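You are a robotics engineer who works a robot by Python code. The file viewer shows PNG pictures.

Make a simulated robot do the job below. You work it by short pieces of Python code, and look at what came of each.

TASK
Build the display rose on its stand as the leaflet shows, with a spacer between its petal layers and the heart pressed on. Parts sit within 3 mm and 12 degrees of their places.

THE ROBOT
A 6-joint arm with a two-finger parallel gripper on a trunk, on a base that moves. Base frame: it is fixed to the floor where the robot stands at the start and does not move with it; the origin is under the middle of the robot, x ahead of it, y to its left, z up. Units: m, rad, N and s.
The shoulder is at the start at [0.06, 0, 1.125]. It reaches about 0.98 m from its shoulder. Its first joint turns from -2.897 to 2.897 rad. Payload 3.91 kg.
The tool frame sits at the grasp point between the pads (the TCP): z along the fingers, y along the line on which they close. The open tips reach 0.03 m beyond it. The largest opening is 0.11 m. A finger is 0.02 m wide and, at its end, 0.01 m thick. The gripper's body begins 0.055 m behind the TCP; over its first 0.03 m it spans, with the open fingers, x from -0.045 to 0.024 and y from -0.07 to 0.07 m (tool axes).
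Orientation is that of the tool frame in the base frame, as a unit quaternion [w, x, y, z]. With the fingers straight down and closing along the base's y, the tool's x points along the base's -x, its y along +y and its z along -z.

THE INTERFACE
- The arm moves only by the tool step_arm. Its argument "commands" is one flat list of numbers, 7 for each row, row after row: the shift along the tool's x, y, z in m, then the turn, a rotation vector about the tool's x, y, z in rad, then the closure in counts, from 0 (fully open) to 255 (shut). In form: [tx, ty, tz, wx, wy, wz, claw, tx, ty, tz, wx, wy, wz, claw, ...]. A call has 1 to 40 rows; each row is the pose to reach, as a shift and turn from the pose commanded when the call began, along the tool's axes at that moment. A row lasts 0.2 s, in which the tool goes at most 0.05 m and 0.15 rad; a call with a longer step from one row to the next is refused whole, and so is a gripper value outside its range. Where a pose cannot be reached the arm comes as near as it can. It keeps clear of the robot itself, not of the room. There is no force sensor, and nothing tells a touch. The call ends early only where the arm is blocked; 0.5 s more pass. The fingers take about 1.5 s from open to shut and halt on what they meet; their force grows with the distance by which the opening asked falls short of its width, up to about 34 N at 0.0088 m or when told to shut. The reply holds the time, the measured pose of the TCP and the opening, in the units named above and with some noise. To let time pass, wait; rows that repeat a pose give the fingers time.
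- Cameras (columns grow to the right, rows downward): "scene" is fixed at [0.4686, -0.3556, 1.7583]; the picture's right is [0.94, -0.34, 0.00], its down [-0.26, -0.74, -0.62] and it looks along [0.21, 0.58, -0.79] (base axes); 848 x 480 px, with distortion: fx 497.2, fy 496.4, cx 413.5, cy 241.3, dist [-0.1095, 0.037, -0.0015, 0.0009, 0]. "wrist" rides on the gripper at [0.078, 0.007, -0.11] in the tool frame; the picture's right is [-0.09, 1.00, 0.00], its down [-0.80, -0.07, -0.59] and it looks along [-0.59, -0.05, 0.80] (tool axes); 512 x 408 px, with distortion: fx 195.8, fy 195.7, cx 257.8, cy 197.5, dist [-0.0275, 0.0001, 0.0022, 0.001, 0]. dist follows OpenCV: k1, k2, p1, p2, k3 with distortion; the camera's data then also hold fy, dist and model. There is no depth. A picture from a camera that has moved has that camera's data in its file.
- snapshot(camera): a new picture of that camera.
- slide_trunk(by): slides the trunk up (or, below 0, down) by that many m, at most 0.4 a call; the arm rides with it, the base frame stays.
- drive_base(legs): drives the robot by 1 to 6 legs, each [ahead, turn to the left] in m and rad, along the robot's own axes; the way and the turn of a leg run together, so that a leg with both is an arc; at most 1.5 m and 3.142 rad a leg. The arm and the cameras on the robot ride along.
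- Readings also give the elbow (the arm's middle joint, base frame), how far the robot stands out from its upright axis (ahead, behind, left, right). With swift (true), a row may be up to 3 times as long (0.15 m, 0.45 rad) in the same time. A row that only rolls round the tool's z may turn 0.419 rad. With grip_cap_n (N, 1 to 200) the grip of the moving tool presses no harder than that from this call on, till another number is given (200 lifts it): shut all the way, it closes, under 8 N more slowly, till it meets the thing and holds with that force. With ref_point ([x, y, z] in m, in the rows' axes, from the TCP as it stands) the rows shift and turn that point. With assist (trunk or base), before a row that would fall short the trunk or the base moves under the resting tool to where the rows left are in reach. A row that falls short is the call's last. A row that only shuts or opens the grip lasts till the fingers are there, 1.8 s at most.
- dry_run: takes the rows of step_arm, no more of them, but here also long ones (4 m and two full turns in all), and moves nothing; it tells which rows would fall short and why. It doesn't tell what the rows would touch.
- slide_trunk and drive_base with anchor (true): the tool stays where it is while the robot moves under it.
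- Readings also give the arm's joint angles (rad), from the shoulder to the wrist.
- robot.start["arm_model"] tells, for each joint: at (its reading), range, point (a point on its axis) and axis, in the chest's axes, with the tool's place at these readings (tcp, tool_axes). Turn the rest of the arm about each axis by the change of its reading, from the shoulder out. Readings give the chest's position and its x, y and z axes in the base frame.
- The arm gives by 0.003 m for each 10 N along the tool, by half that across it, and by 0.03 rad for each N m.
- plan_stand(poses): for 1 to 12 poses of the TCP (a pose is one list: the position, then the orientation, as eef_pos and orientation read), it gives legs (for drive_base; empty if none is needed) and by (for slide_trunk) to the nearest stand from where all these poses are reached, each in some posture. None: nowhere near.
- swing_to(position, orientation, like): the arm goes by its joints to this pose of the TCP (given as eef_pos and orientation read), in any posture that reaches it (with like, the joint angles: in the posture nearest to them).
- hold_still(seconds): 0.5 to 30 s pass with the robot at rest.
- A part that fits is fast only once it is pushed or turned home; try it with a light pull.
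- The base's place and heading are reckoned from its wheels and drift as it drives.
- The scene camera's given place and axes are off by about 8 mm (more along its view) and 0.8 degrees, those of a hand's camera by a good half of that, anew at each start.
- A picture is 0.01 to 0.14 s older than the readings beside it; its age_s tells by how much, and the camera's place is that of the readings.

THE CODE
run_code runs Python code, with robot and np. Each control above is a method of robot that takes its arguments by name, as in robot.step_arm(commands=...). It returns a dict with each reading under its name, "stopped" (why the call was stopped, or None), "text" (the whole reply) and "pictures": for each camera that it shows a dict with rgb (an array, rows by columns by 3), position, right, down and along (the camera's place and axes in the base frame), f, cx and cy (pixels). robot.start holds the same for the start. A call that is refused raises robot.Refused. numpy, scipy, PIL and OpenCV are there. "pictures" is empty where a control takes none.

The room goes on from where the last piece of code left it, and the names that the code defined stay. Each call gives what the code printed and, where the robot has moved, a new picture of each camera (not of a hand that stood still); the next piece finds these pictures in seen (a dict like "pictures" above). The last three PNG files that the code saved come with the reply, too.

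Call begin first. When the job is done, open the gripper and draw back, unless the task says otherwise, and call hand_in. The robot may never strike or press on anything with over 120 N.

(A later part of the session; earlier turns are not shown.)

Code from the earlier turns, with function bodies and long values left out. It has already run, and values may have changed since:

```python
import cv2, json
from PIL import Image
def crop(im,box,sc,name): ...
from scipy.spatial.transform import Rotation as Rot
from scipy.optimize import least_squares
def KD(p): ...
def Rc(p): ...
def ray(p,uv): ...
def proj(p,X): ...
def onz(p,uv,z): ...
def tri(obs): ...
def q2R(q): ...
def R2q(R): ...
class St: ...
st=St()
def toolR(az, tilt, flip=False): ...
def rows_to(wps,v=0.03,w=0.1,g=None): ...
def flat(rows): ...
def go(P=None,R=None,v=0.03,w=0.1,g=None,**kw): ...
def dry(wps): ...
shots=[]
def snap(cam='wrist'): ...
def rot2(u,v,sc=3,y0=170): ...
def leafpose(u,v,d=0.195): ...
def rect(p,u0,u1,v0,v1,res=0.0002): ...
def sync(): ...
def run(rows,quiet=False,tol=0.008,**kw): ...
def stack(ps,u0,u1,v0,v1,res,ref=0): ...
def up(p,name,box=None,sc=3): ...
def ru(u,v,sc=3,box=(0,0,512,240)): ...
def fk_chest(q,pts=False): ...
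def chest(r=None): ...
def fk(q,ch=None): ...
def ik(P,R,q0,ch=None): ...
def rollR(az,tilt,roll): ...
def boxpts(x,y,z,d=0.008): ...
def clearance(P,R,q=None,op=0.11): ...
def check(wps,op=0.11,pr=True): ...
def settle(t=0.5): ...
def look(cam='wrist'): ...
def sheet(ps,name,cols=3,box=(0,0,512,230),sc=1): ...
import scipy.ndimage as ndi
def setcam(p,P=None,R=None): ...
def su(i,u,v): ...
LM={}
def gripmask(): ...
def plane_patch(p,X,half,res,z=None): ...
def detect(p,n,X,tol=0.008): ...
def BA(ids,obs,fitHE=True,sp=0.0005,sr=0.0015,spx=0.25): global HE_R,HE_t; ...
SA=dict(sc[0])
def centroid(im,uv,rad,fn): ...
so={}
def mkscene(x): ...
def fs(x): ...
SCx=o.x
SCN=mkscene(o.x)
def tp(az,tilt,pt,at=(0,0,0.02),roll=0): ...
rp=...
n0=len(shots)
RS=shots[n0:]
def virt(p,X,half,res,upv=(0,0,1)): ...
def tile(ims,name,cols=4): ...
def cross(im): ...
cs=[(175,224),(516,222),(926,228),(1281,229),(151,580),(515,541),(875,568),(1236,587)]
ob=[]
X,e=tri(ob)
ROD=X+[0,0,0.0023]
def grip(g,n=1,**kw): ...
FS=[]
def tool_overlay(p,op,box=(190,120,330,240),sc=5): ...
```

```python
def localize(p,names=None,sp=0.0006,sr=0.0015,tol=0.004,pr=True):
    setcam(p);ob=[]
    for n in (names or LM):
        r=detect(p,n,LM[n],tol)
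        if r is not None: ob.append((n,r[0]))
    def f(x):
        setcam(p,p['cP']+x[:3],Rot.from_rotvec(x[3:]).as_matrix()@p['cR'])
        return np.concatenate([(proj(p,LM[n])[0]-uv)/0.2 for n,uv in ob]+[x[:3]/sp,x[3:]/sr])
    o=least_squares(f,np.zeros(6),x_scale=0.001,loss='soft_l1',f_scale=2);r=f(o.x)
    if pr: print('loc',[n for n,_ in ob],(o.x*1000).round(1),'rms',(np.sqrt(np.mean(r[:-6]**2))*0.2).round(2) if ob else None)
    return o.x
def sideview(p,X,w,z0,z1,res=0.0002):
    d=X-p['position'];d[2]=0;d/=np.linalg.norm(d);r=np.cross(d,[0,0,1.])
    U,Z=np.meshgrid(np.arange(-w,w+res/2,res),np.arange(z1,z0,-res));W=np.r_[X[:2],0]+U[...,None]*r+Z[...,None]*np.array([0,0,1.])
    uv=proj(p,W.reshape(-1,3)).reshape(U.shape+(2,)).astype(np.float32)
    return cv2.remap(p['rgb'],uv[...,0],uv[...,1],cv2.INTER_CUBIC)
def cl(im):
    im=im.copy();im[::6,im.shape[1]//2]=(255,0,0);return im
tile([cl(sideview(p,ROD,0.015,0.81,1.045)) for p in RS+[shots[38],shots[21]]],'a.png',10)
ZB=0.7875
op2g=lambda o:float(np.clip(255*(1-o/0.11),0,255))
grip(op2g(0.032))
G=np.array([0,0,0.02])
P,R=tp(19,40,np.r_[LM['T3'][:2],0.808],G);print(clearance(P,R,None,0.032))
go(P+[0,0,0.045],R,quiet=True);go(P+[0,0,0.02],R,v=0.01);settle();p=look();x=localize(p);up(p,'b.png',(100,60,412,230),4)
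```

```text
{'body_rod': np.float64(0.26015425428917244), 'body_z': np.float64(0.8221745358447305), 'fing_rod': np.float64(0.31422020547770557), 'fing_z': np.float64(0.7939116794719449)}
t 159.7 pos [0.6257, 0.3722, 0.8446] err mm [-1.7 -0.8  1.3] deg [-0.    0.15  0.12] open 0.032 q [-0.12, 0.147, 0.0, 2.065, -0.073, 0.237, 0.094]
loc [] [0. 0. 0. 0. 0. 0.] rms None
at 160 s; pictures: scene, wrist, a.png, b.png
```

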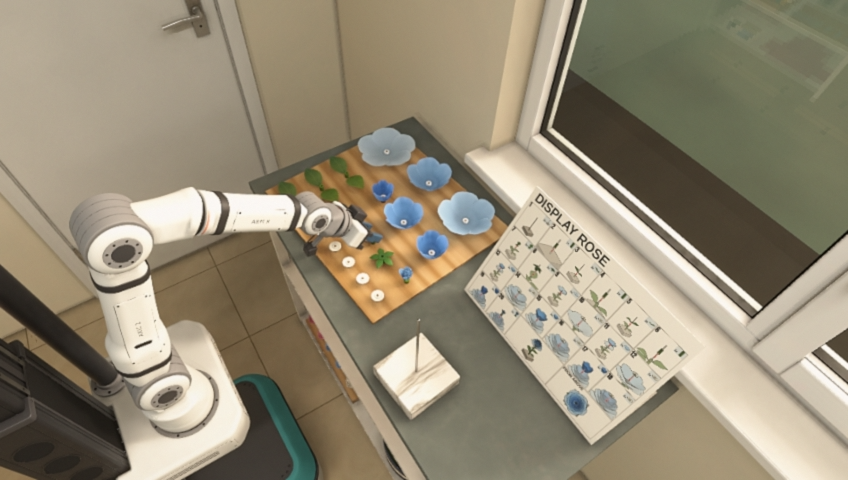

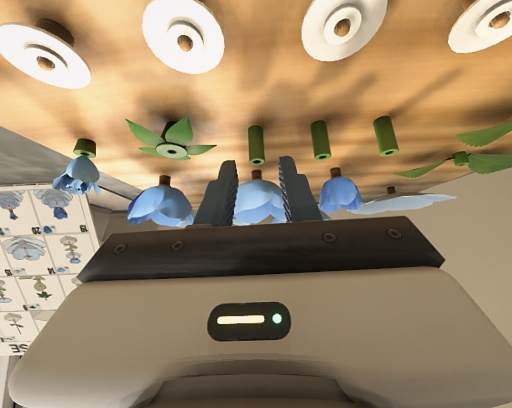

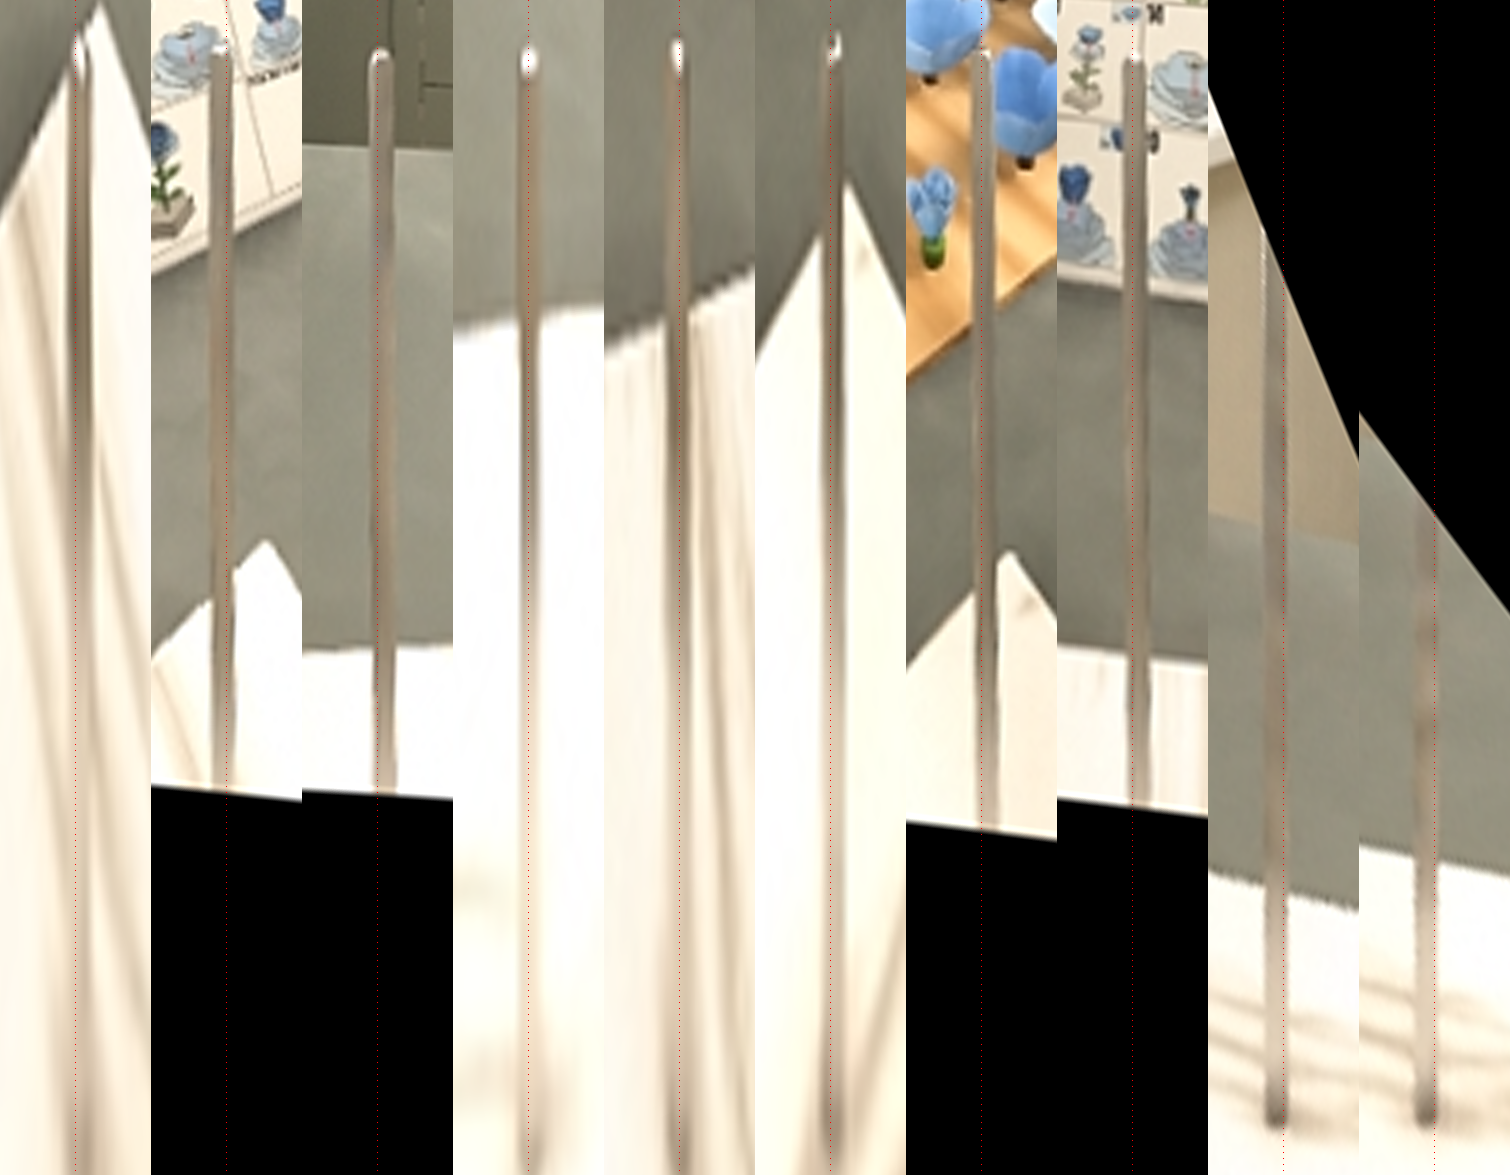

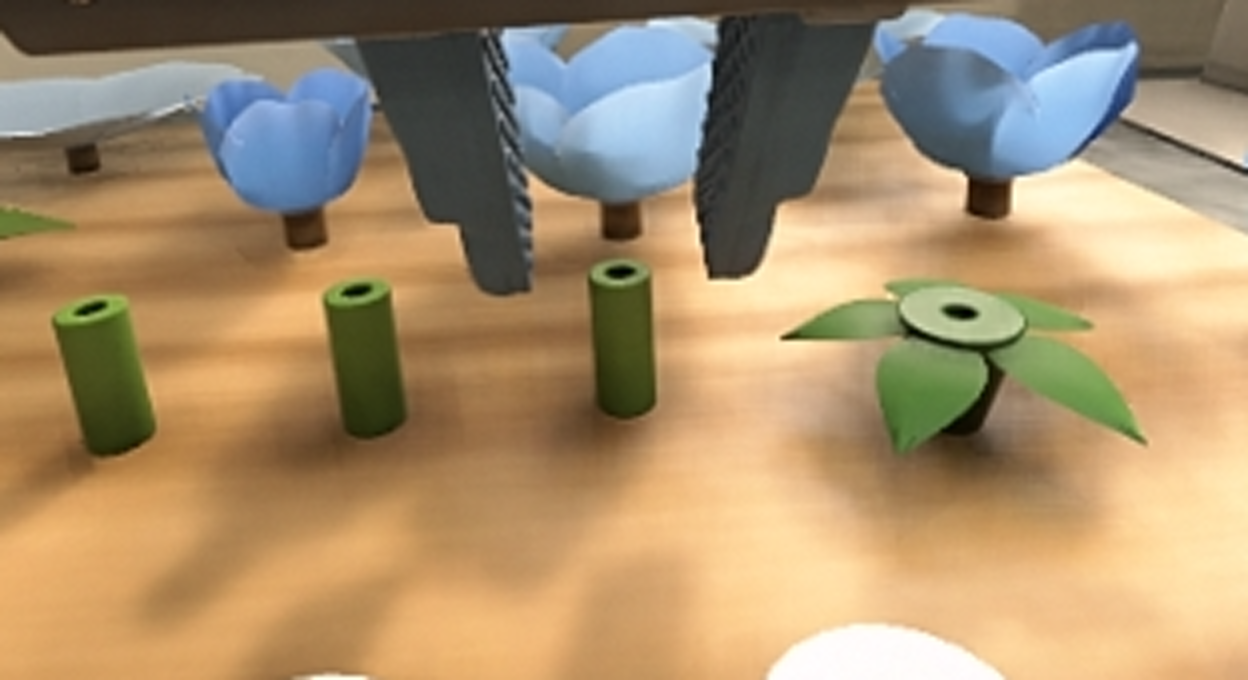

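```python
def circ(C,r,n=60,ax=None):
    a=np.linspace(0,2*np.pi,n,endpoint=False);ax=np.array([0,0,1.]) if ax is None else ax/np.linalg.norm(ax)
    e1=np.cross(ax,[0.3,1,0]);e1/=np.linalg.norm(e1);e2=np.cross(ax,e1)
    return np.array(C)+r*(np.cos(a)[:,None]*e1+np.sin(a)[:,None]*e2)
def vover(p,X,half,res,pts=(),upv=(0,0,1)):
    im,W=virt(p,X,half,res,upv);im=im.copy();c=im.shape[0]//2;r=(W[c,c+1]-W[c,c])/res;u=(W[c-1,c]-W[c,c])/res;d=np.cross(u,r);C=p['position']
    for k,Q in enumerate(pts):
        Q=np.atleast_2d(Q);Y=C+(Q-C)*(((X-C)@d)/((Q-C)@d))[:,None]-X
        for a,b in zip(Y@r/res+c,c-Y@u/res): cv2.circle(im,(int(round(a)),int(round(b))),1,[(255,0,0),(255,255,0),(0,255,255),(255,0,255)][k%4],-1)
    return im
def tubepts(top,r=0.0055,h=0.028,ax=np.array([0,0,1.])): return np.vstack([circ(top,r,24,ax),circ(top,0.0026,12,ax),circ(top-h*ax,r,24,ax)])
p0=p
grip(op2g(0.022))
go(P,R,v=0.008);settle();p=setcam(look())
tile([vover(q,LM[n]-[0,0,0.012],0.025,0.0001,[tubepts(LM[n])]) for q in (p0,p) for n in ('T1','T2','T3')],'a.png',3)
```

```text
t 161.7 pos [0.6254, 0.374, 0.8213] err mm [-2.  1. -2.] deg [-0.04  0.15  0.23] open 0.0219 q [-0.12, 0.178, 0.0, 2.089, -0.094, 0.18, 0.115]
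at 162 s; pictures: scene, wrist, a.png
```

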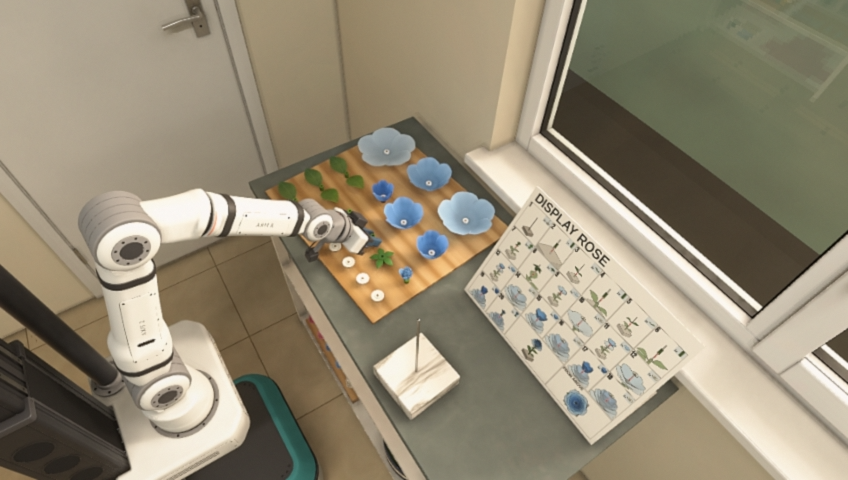

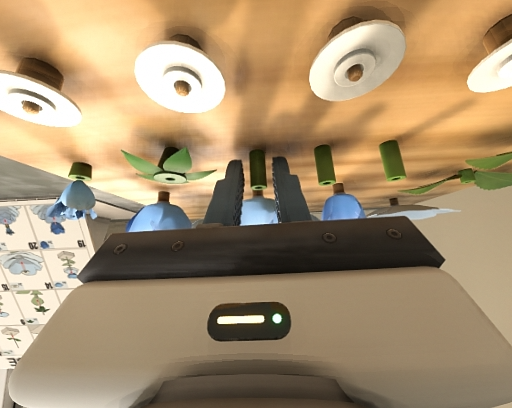

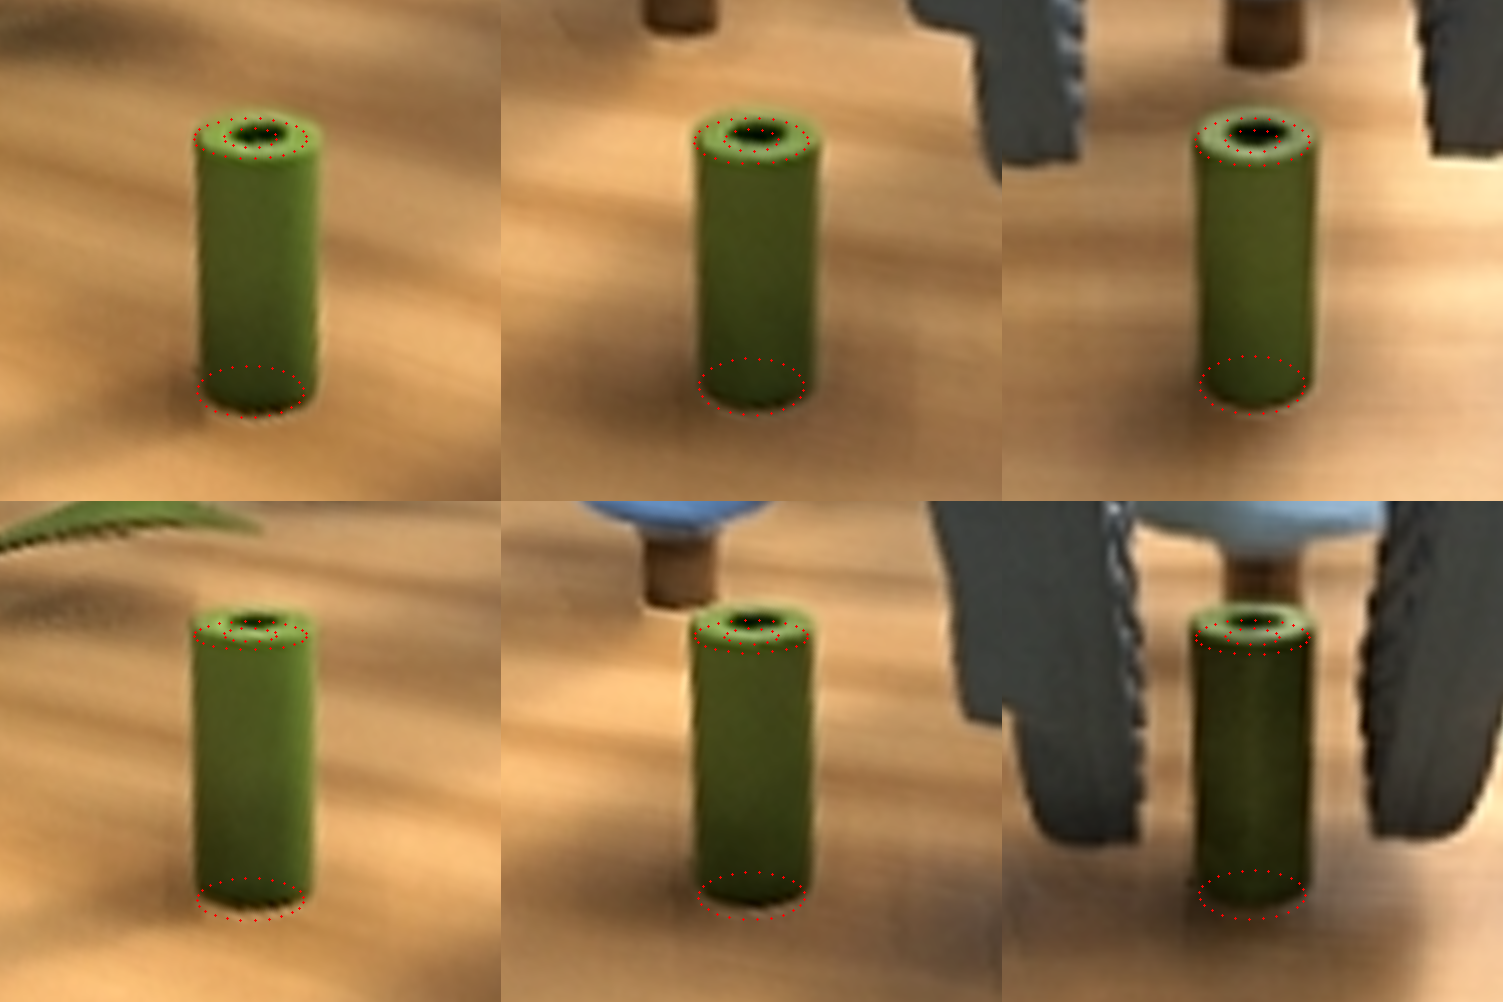

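```python
def fkdev(p):
    P,R=fk(p['q'],p['chest']);return np.r_[P-p['cP'],Rot.from_matrix(R@p['cR'].T).as_rotvec()]
def hole(p,X,half=0.006,res=0.00005):
    im,W=virt(p,X,half,res);g=im[...,1].astype(float);g=cv2.GaussianBlur(g,(0,0),3);c=g.shape[0]//2;k=int(0.0022/res)
    sub=g[c-k:c+k,c-k:c+k];j=np.unravel_index(sub.argmin(),sub.shape);j=(j[0]+c-k,j[1]+c-k)
    th=g[j]+0.4*(np.percentile(g[c-k:c+k,c-2*k:c+2*k],85)-g[j]);lab,_=ndi.label(g<th);m=lab==lab[j]
    return proj(p,W[m].mean(0))[0],m.sum()*res**2*1e6
def loc2(p,extra,names,sp=0.001,sr=0.002):
    setcam(p);ob=list(extra)
    for n in names:
        r=detect(p,n,LM[n],0.005)
        if r is not None: ob.append((n,r[0]))
    def f(x):
        setcam(p,p['cP']+x[:3],Rot.from_rotvec(x[3:]).as_matrix()@p['cR'])
        return np.concatenate([(proj(p,LM[n])[0]-uv)/(0.6 if n[0]=='s' else 0.2) for n,uv in ob]+[x[:3]/sp,x[3:]/sr])
    o=least_squares(f,np.zeros(6),x_scale=0.001);r=f(o.x);print('loc',[n for n,_ in ob],(o.x*1000).round(1),r[:-6].round(1));return o.x
ex_=[(n,hole(p,LM[n]+[0,0,0.001])[0]) for n in ('T1','T2','T3','cal')]
loc2(p,ex_,['s2','s3','s4']);print('fk',(fkdev(p)*1000).round(1))
pg=p
held_top=(LM['T3']-p['tP'])@p['tR'];held_ax=np.array([0,0,1.])@p['tR'];print(held_top,held_ax)
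r=grip(255,grip_cap_n=8);r=settle(0.5);print(r['opening'])
p1=setcam(look())
go(st.P+[0,0,0.015],v=0.005,quiet=True);go(st.P+[0,0,0.06]);settle();p2=setcam(look())
def inhand(p,X): return p['tP']+np.array(X)@p['tR'].T
def tview(p,top,ax,h=0.028,r=0.006): 
    T=inhand(p,top);a=p['tR']@ax;return vover(p,T-a*h/2,0.025,0.0001,[tubepts(T,r,h,a)],a)
tile([tview(q,held_top,held_ax) for q in (pg,p1,p2)],'a.png',3)
```

```text
loc ['T1', 'T2', 'T3', 'cal', 's4'] [-0.7  0.1 -1.3  0.   1.7 -1.4] [ 0.5 -0.3 -0.9 -0.3 -0.8 -0.1  0.2 -0.2  1.3  0.9]
fk [-1.1 -1.4  0.3  0.4  3.   1.8]
[-0.0062 -0.0003  0.0136] [-0.6416  0.0005 -0.7671]
0.0119
t 165.9 pos [0.626, 0.3729, 0.8989] err mm [-1.4 -0.1  0.6] deg [-0.02  0.26  0.13] open 0.0119 q [-0.119, 0.086, 0.0, 1.974, -0.044, 0.389, 0.061]
at 166 s; pictures: scene, wrist, a.png
```

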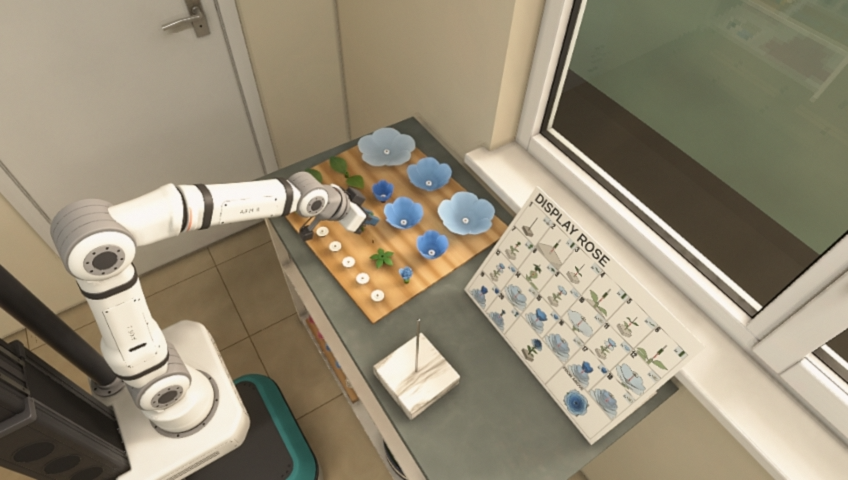

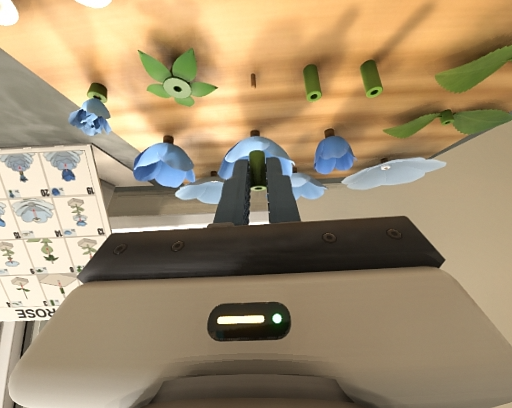

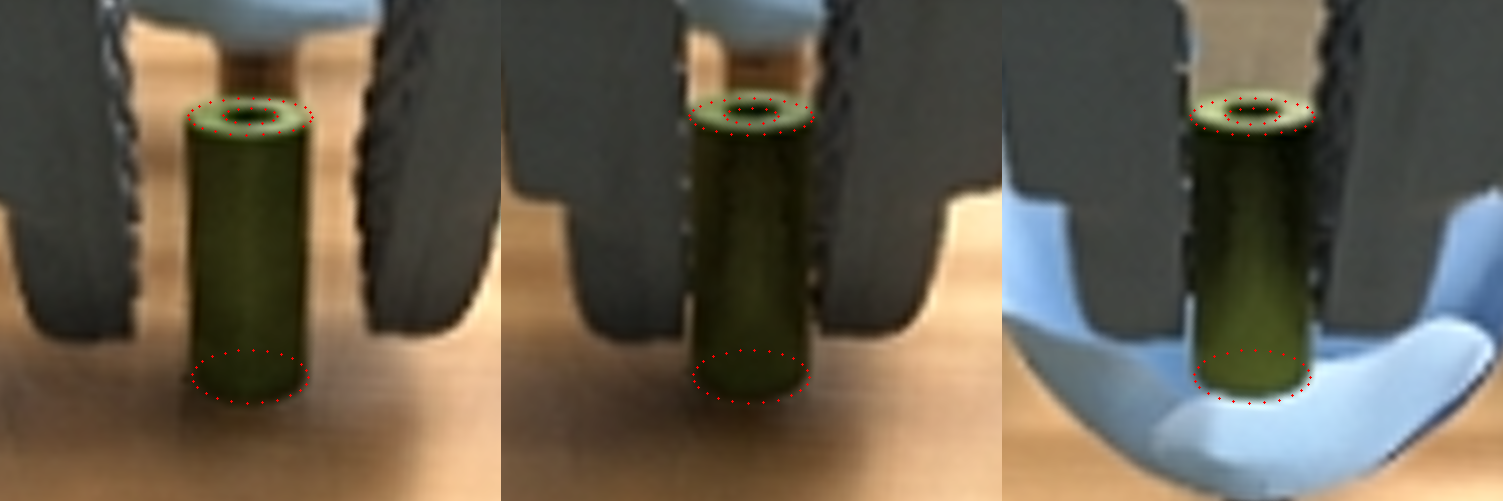

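```python
class H: pass
H.top=held_top+held_ax*0.0004;H.ax=held_ax;H.h=0.028;H.r=0.006
def align_R(R0):
    a=R0@H.ax;v=np.cross(a,[0,0,1.]);n=np.linalg.norm(v)
    return Rot.from_rotvec(v/max(n,1e-12)*np.arctan2(n,a[2])).as_matrix()@R0
def at_rod(R,zb,off=(0,0)):
    return np.array([ROD[0]+off[0],ROD[1]+off[1],zb])-R@(H.top-H.ax*H.h)
def rodpts(): return np.vstack([circ(ROD-[0,0,dz],0.00225,8) for dz in (0.0023,0.01,0.02)]+[ROD[None]])
def rview(p,half=0.03,res=0.0001):
    T=inhand(p,H.top);a=p['tR']@H.ax
    return vover(p,ROD+[0,0,0.005],half,res,[tubepts(T,H.r,H.h,a),rodpts()])
Rr=align_R(toolR(-17,40))
wps=[([0.60,0.33,1.0],toolR(15,40)),([0.59,0.2,1.09],toolR(0,40)),(at_rod(Rr,ROD[2]+0.025),Rr)]
check(wps,0.012)
run(rows_to(wps));go(at_rod(Rr,ROD[2]+0.004),v=0.007);settle(1.0);p=setcam(look());print((fkdev(p)*1000).round(1))
for q in RS: print(q['id'],(fkdev(q)*1000).round(1))
Image.fromarray(rview(p,0.035,0.00007)).save('a.png');crop(snap('scene')['rgb'],(360,270,480,390),8,'b.png')
```

```text
{'body_rod': 0.109, 'body_z': 0.923, 'fing_rod': 0.03, 'fing_z': 0.894, 'arm_rod': 0.2, 'dq': np.float64(0.07), 'err': np.float64(0.0), 'j6': np.float64(0.44)} [ 0.56 -0.04  0.    1.59  0.02  0.9  -0.03]
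t 170.3 pos [0.6059, 0.019, 1.0909] err mm [-2.3 -1.6 -3.6] deg [0.44 0.16 0.28] open 0.0119 q [0.572, -0.047, 0.0, 1.593, 0.038, 0.902, -0.051]
t 171.4 pos [0.6063, 0.0201, 1.0715] err mm [-1.9 -0.5 -2. ] deg [0.33 0.14 0.23] open 0.0119 q [0.569, -0.051, 0.0, 1.653, 0.037, 0.846, -0.049]
[-1.4 -1.1 -0.1  5.  -1.3  6. ]
45 [ 0.3 -1.1 -1.2  1.1  3.4  3.6]
46 [-0.8 -2.2 -1.3  1.3  1.5  1.3]
47 [ 0.6 -1.1  0.2  1.9 -1.6  1.2]
48 [-0.5 -1.7  0.7  1.1  0.8  2.1]
49 [ 0.2 -2.3 -0.7  1.5  2.5  0.4]
50 [-0.2 -1.9 -0.6 -1.2 -0.5 -1.1]
51 [-0.3 -2.1  0.2  3.9 -0.3  1.1]
52 [-0.3 -1.7  0.7  2.3  1.9  1.8]
at 172 s; pictures: scene, wrist, a.png, b.png
```

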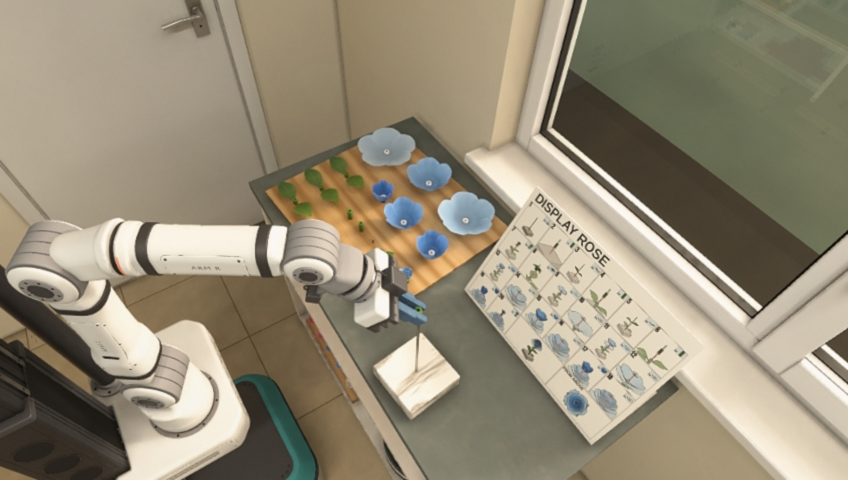

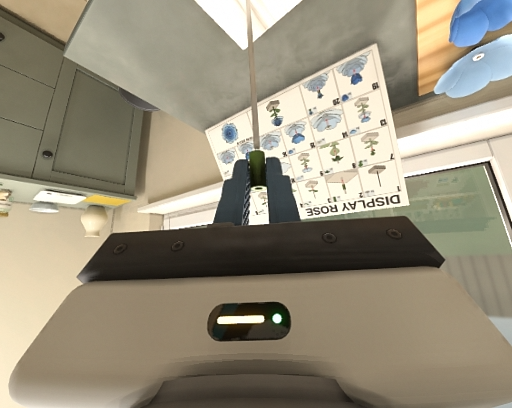

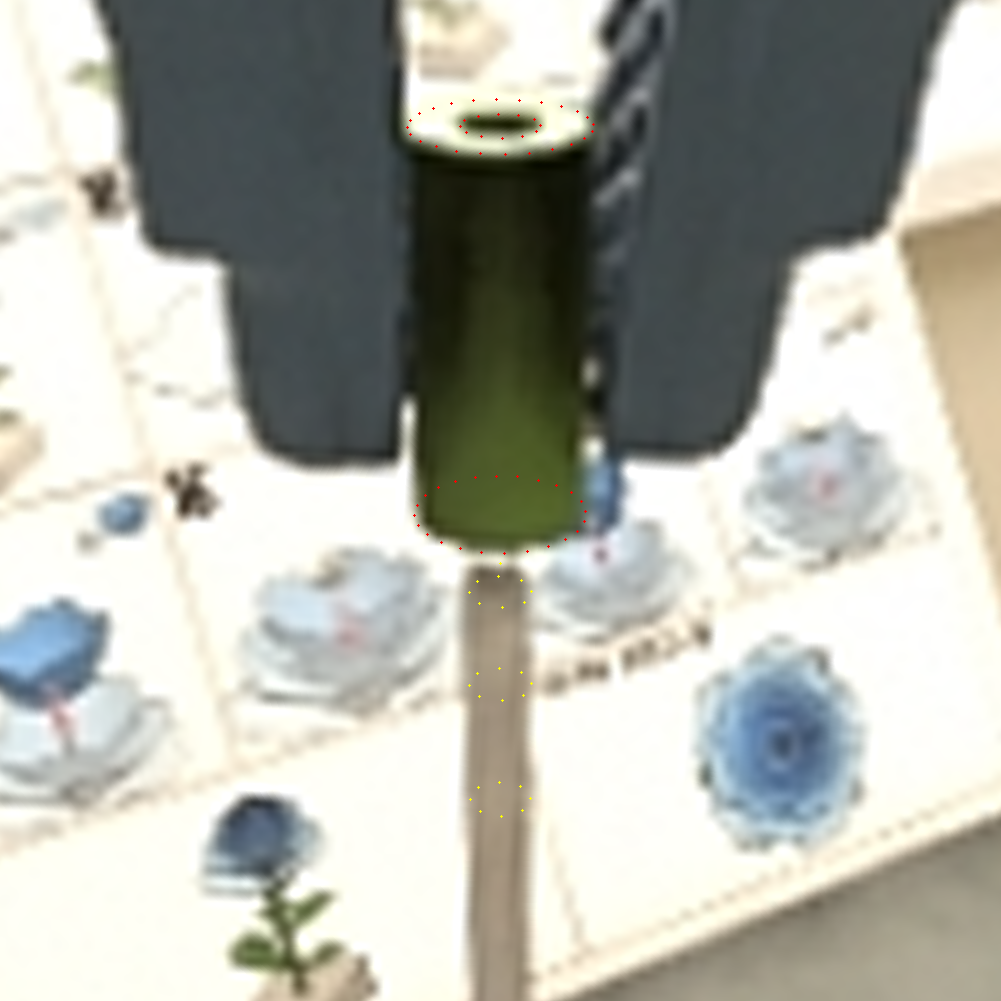

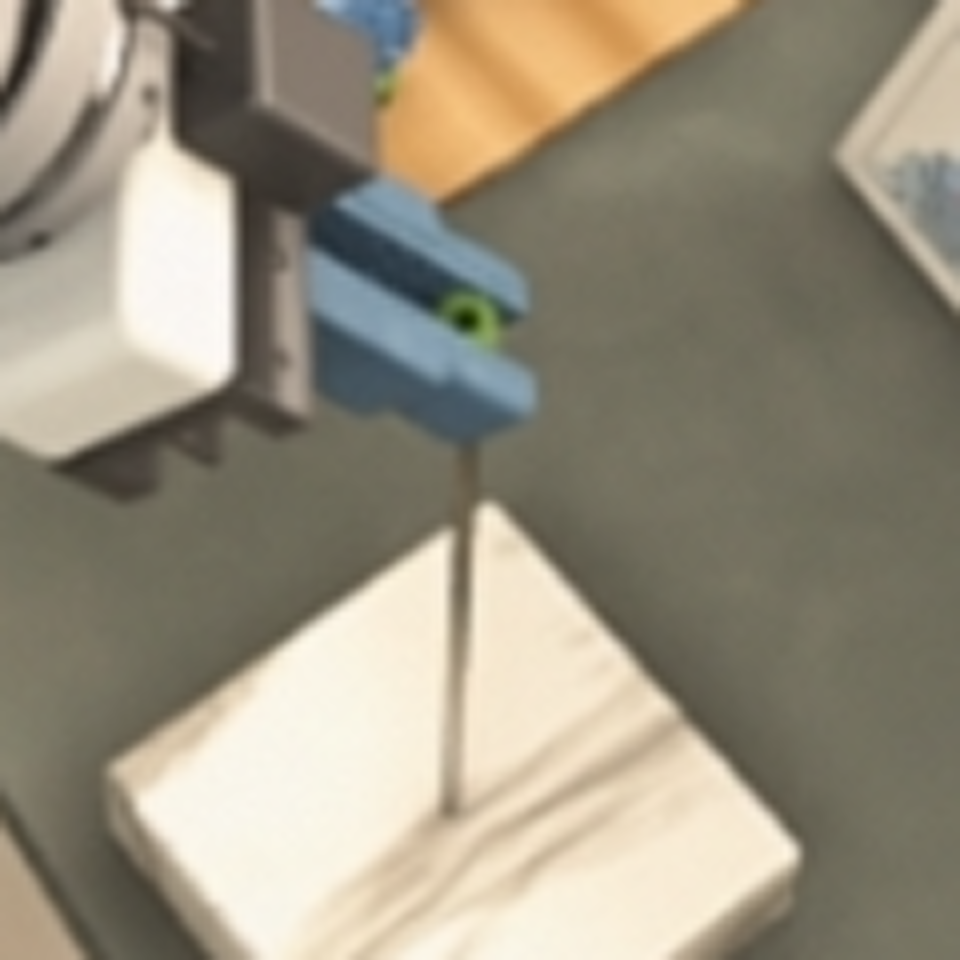

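```python
def scene_avg(n=3):
    ims=[robot.snapshot(camera='scene')['pictures']['scene']['rgb'] for i in range(n)]
    p=dict(SCN);p['rgb']=np.mean(ims,0).round().astype(np.uint8);return p
SE=dict(SCN);SE['rgb']=SA['rgb']
def rod_offsets(p,zs,w=0.007,res=0.0001):
    out=[]
    for z in zs:
        im=sideview(p,ROD,w,z-0.004,z+0.004,res).astype(float).mean(0);c=len(im)//2
        bg=np.linspace(im[:12].mean(0),im[-12:].mean(0),len(im));d=np.linalg.norm(im-bg,axis=1);d=np.maximum(d-0.4*d.max(),0)
        out.append(((np.arange(len(im))-c)*d).sum()/d.sum()*res)
    return np.array(out)
zs=np.arange(0.835,1.03,0.012);ro=rod_offsets(SE,zs);print((ro*1000).round(1))
Image.fromarray(cl(sideview(SE,ROD,0.015,0.81,1.06,0.00025))).save('b.png')
ps=scene_avg();T=inhand(p,H.top)
Image.fromarray(vover(ps,T,0.02,0.00005,[tubepts(T,H.r,H.h)[:36]])).save('a.png')
uv,a=hole(ps,T,0.008);o_,d_=ray(ps,uv);Xs=o_+d_*((T[2]-o_[2])/d_[2]);print(Xs-T,a)
dv=ROD-SCN['position'];dv[2]=0;dv/=np.linalg.norm(dv);SR=np.cross(dv,[0,0,1.]);print(SR,(Xs-ROD)@SR)
```

```text
[1.5 1.4 1.4 1.5 1.5 1.4 1.7 1.6 1.6 1.5 1.4 1.5 1.2 2.2 2.2 2.7 0.6]
[-0.0005 -0.0007  0.    ] 11.495000000000001
[ 0.9282 -0.372   0.    ] -0.00023920010836025148
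at 172 s; pictures: b.png, a.png
```

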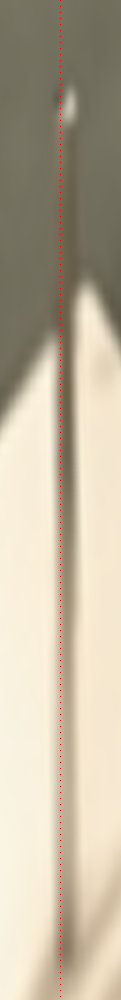

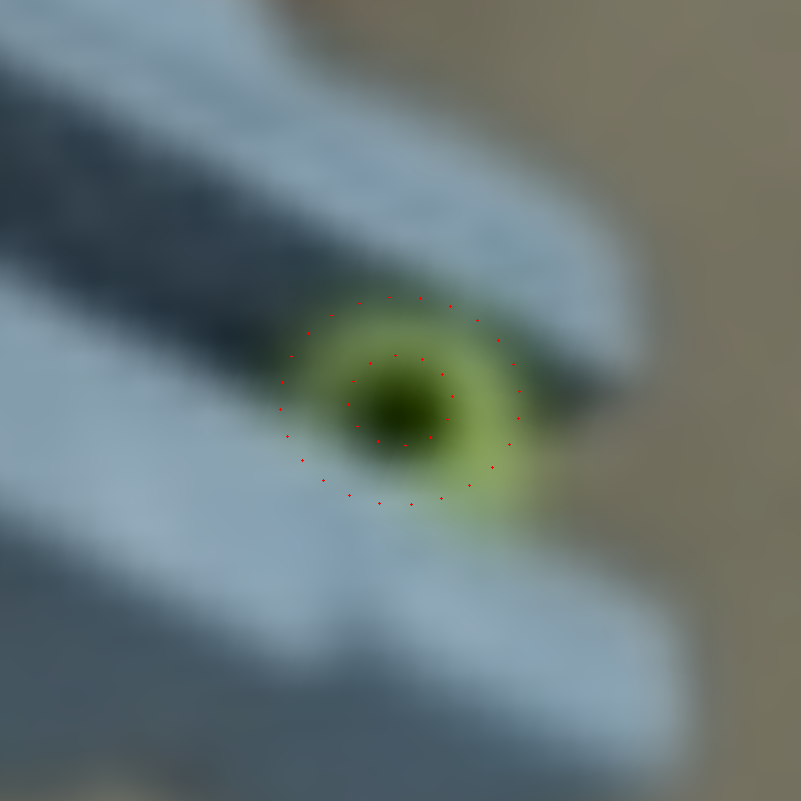

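```python
rodobs=[(z,proj(SCN,np.r_[ROD[:2],z]+SR*o)[0]) for z,o in zip(zs[:13],ro[:13])]
tipuv=np.array([418.65,319.5])
def fs2(x):
    p=mkscene(x);r=[(proj(p,LM[n])[0]-so[n])/(0.25 if n!='P5' else 2) for n in so]
    r.append([(onz(p,uv,z)-ROD)@SR/0.0003 for z,uv in rodobs])
    r.append([(proj(p,ROD-[0,0,0.0022])[0]-tipuv)[1]/0.4])
    return np.r_[np.concatenate(r),x[:3]/0.012,x[3:]/0.015]
o=least_squares(fs2,SCx,x_scale=0.001);print(o.x,o.fun.round(1));SCx=o.x;SCN=mkscene(o.x)
SE=dict(SCN);SE['rgb']=SA['rgb'];print((rod_offsets(SE,zs)*1000).round(1))
def scene_off(T):
    ps=scene_avg();uv,a=hole(ps,T,0.008);X=onz(ps,uv,T[2]);return ps,X-np.r_[ROD[:2],T[2]]
off=SR[:2]*0.0016+np.array([0.29,0.96])*0.0003
go(at_rod(Rr,ROD[2]+0.003,off),v=0.002);settle(1.0);p=setcam(look());print((fkdev(p)*1000).round(1))
T=inhand(p,H.top);ps,e=scene_off(T);print(e,e@SR)
tile([rview(p,0.025,0.00007),vover(ps,np.r_[ROD[:2],T[2]],0.025,0.00007,[circ(np.r_[ROD[:2],T[2]],0.006,24)])],'a.png',2)
```

```text
[ 0.0024  0.0083 -0.0101 -0.0135 -0.0143  0.0049] [ 1.1  0.3  0.8 -0.2  0.1  0.2  0.   0.6 -0.6  0.4 -0.6 -0.1  0.2 -0.2 -0.3 -0.1  1.  -0.5 -0.3 -0.7  0.4  0.   0.   0.3  0.3 -0.   0.6  0.5  0.5
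 -0.  -0.4 -0.1 -1.2 -0.4  0.2  0.7 -0.8 -0.9 -1.   0.3]
[ 0.1 -0.   0.   0.1  0.1 -0.   0.2  0.2  0.1 -0.  -0.1 -0.1 -0.4  0.7  0.6  1.1 -0.7]
t 173.0 pos [0.6094, 0.0196, 1.0702] err mm [-0.4 -0.7 -2.3] deg [0.33 0.14 0.23] open 0.0119 q [0.569, -0.045, 0.0, 1.646, 0.037, 0.846, -0.049]
[-1.1 -1.5 -0.7  6.   1.6  6. ]
[-0.     -0.0009  0.    ] 0.0003191358464899799
at 174 s; pictures: scene, wrist, a.png
```

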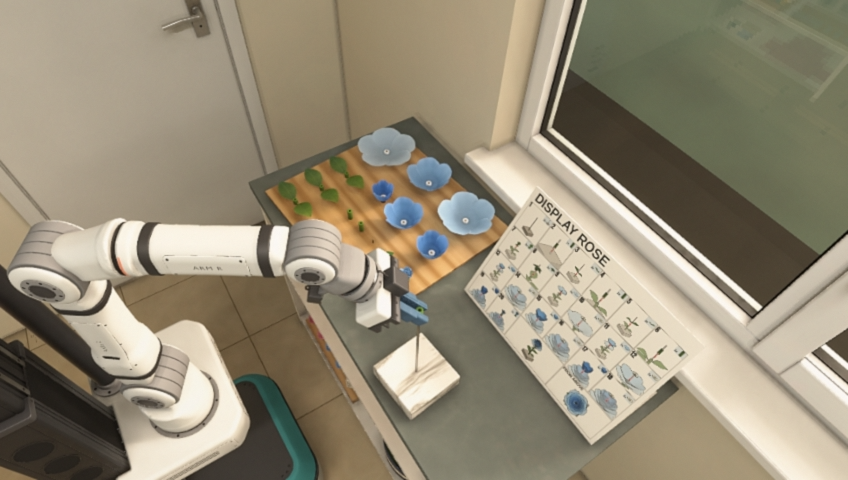

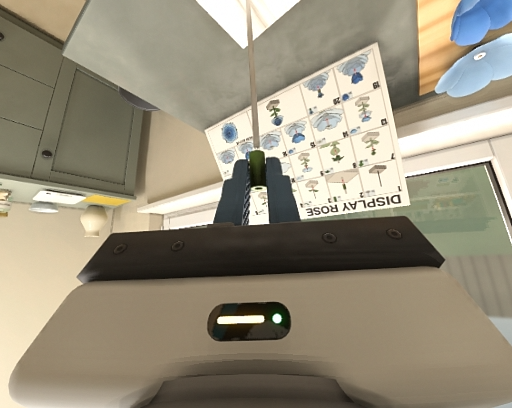

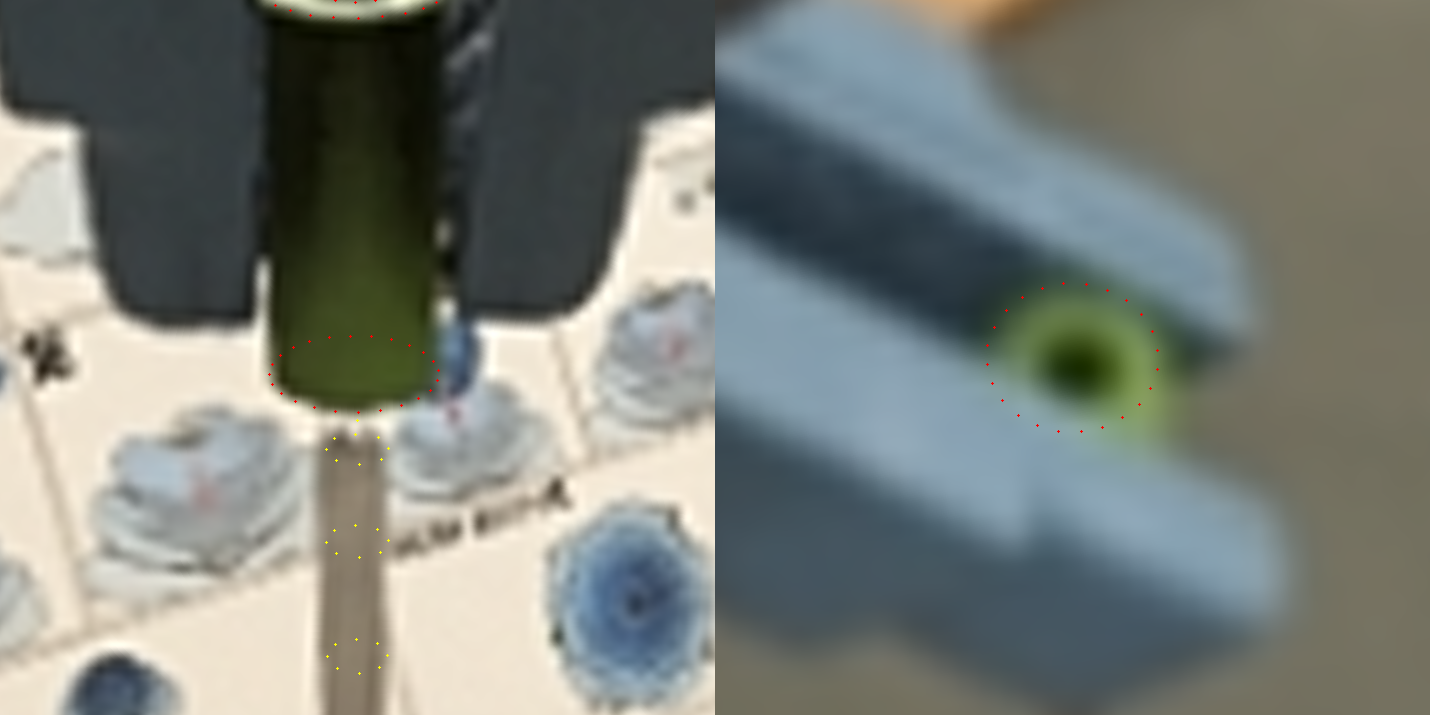

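```python
off=off-SR[:2]*0.0003
go(at_rod(Rr,ROD[2]-0.012,off),v=0.0015);settle();p=setcam(look());print((fkdev(p)*1000).round(1))
a=rview(p,0.025,0.00007)
def stand_shift(ref=None):
    ps=scene_avg(2);ref=SE if ref is None else ref;out=[]
    for u,v in [(373,367),(460,377),(411,416)]:
        A=ref['rgb'][v-12:v+12,u-12:u+12].astype(np.float32).mean(2);B=ps['rgb'][v-12:v+12,u-12:u+12].astype(np.float32).mean(2)
        try:
            cc,M=cv2.findTransformECC(A,B,np.eye(2,3,dtype=np.float32),cv2.MOTION_TRANSLATION,(3,50,1e-5),None,1);out.append((round(cc,3),M[:,2].round(2).tolist()))
        except Exception: out.append(None)
    return out
print(stand_shift());Image.fromarray(a).save('a.png')
```

```text
t 176.5 pos [0.6103, 0.02, 1.0562] err mm [ 0.8 -0.4 -1.3] deg [0.33 0.14 0.23] open 0.0119 q [0.569, -0.047, 0.0, 1.689, 0.037, 0.806, -0.049]
[-0.8 -1.8  0.   5.6  0.7  4.6]
[(1.0, [-0.029999999329447746, -0.019999999552965164]), (1.0, [0.0, 0.0]), (1.0, [-0.009999999776482582, -0.0])]
at 177 s; pictures: scene, wrist, a.png
```

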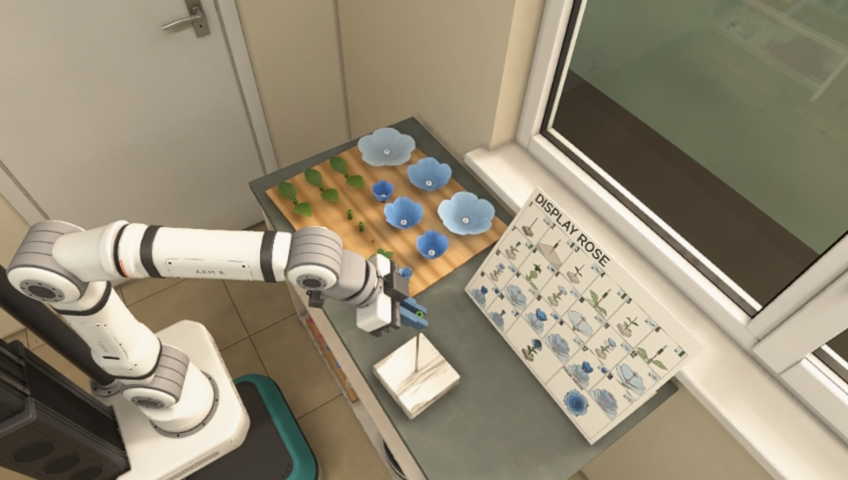

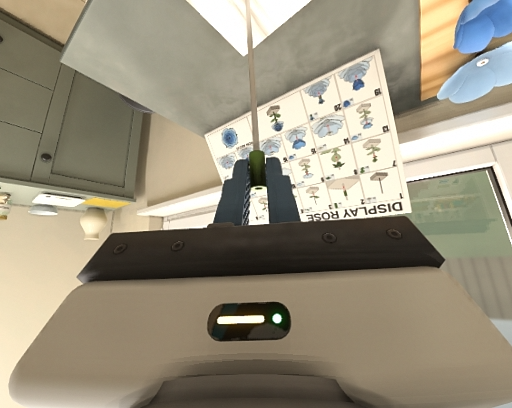

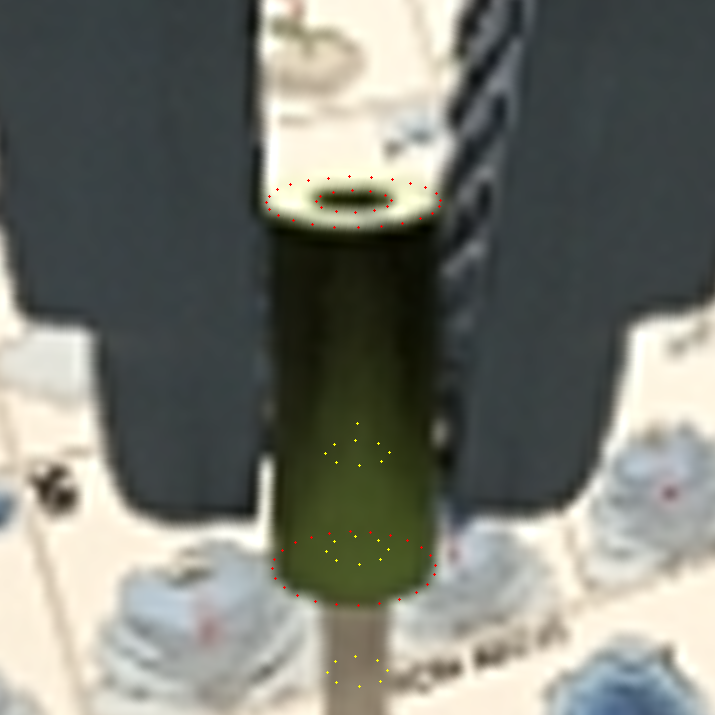

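```python
ZS=0.820
check([(at_rod(Rr,ZS+0.002,off),Rr)],0.012)
def sshift(): 
    o=stand_shift();return [None if a is None else (round(a[0],2),np.round(a[1],2).tolist()) for a in o]
ims=[]
for z in (0.98,0.92):
    go(at_rod(Rr,z,off),v=0.006);p=setcam(look());print((fkdev(p)*1000).round(1),sshift());ims.append(tview(p,H.top,H.ax))
tile(ims,'a.png',2)
```

```text
{'body_rod': 0.013, 'body_z': 0.855, 'fing_rod': 0.006, 'fing_z': 0.827, 'arm_rod': 0.084, 'dq': np.float64(0.08), 'err': np.float64(0.0), 'j6': np.float64(0.25)} [ 0.56  0.08  0.    2.12  0.06  0.25 -0.07]
t 178.9 pos [0.6092, 0.0198, 1.014] err mm [-0.3 -0.6 -0.1] deg [0.33 0.14 0.23] open 0.0119 q [0.569, -0.044, 0.0, 1.801, 0.042, 0.689, -0.056]
[-0.4 -1.9  0.9  4.8 -1.3  4.7] [(1.0, [-0.03, 0.01]), (1.0, [0.01, 0.01]), (1.0, [-0.01, 0.01])]
t 181.3 pos [0.6082, 0.0205, 0.9529] err mm [-1.3  0.1 -1.2] deg [ 0.26 -0.07  0.35] open 0.0119 q [0.569, -0.019, 0.0, 1.941, 0.054, 0.527, -0.07]
[-0.9 -1.7 -0.6  6.2  1.3  4.8] [(0.84, [2.12, 3.45]), (1.0, [0.0, 0.0]), (1.0, [0.01, -0.0])]
at 181 s; pictures: scene, wrist, a.png
```

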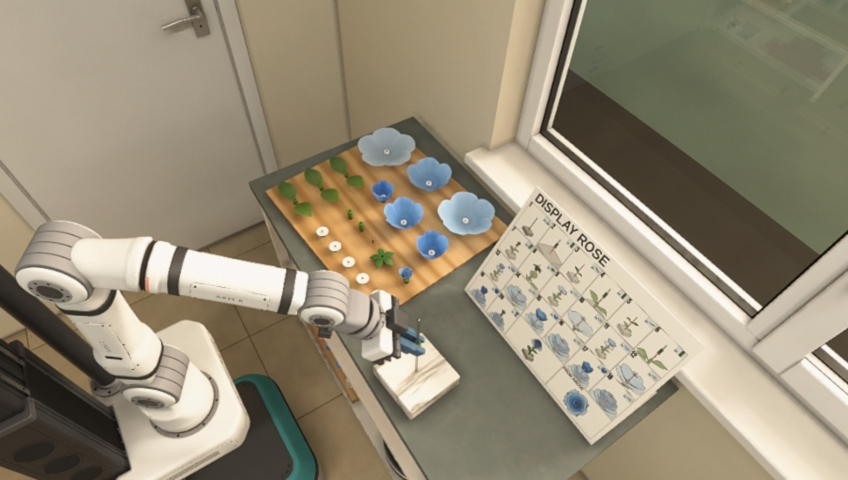

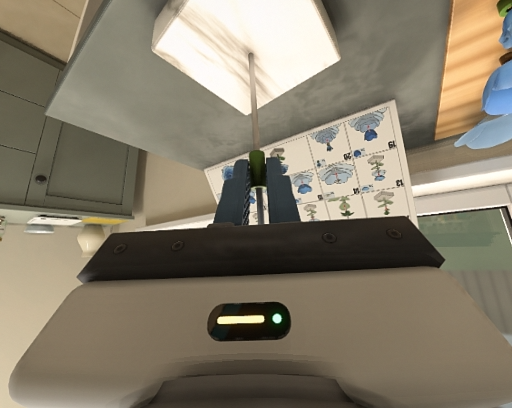

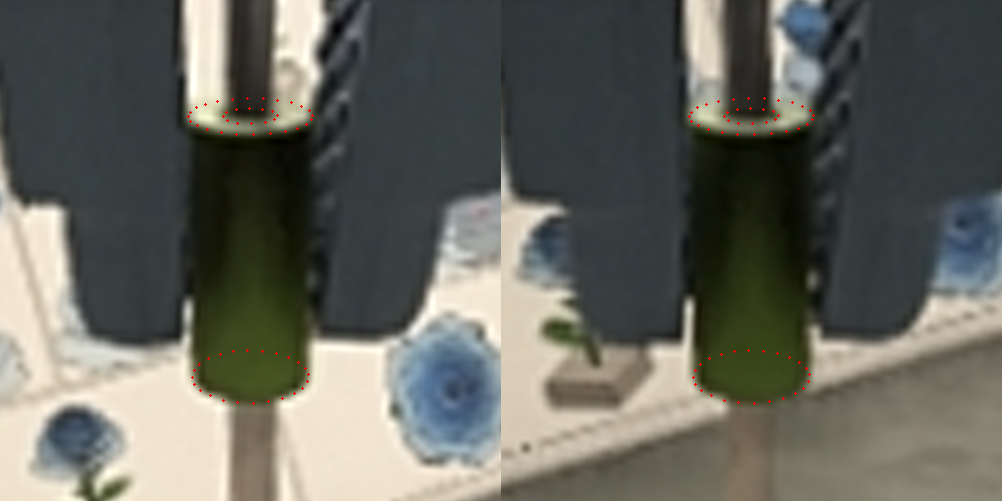

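```python
go(at_rod(Rr,0.83,off),v=0.007,quiet=True);go(at_rod(Rr,ZS+0.0025,off),v=0.003);p=setcam(look());print(sshift())
a=tview(p,H.top,H.ax)
grip(op2g(0.03));settle();p=setcam(look());b=tview(p,H.top,H.ax)
hz=np.array([st.R[0,2],st.R[1,2],0]);hz/=np.linalg.norm(hz)
go(st.P-hz*0.035+[0,0,0.02],v=0.01);p=setcam(look())
tile([a,b,vover(p,np.r_[ROD[:2],0.834],0.025,0.0001,[tubepts(np.r_[ROD[:2],ZS+0.028],0.006)])],'a.png',3)
```

```text
t 185.1 pos [0.6092, 0.02, 0.8562] err mm [-0.3 -0.4 -0.4] deg [0.31 0.03 0.24] open 0.0119 q [0.569, 0.072, 0.0, 2.117, 0.105, 0.26, -0.126]
[None, (1.0, [-0.03, -0.0]), (1.0, [0.02, -0.01])]
t 188.0 pos [0.5756, 0.0304, 0.8761] err mm [-0.4 -0.2 -0.5] deg [0.31 0.03 0.24] open 0.0299 q [0.571, -0.035, 0.0, 2.178, 0.093, 0.305, -0.113]
at 188 s; pictures: scene, wrist, a.png
```

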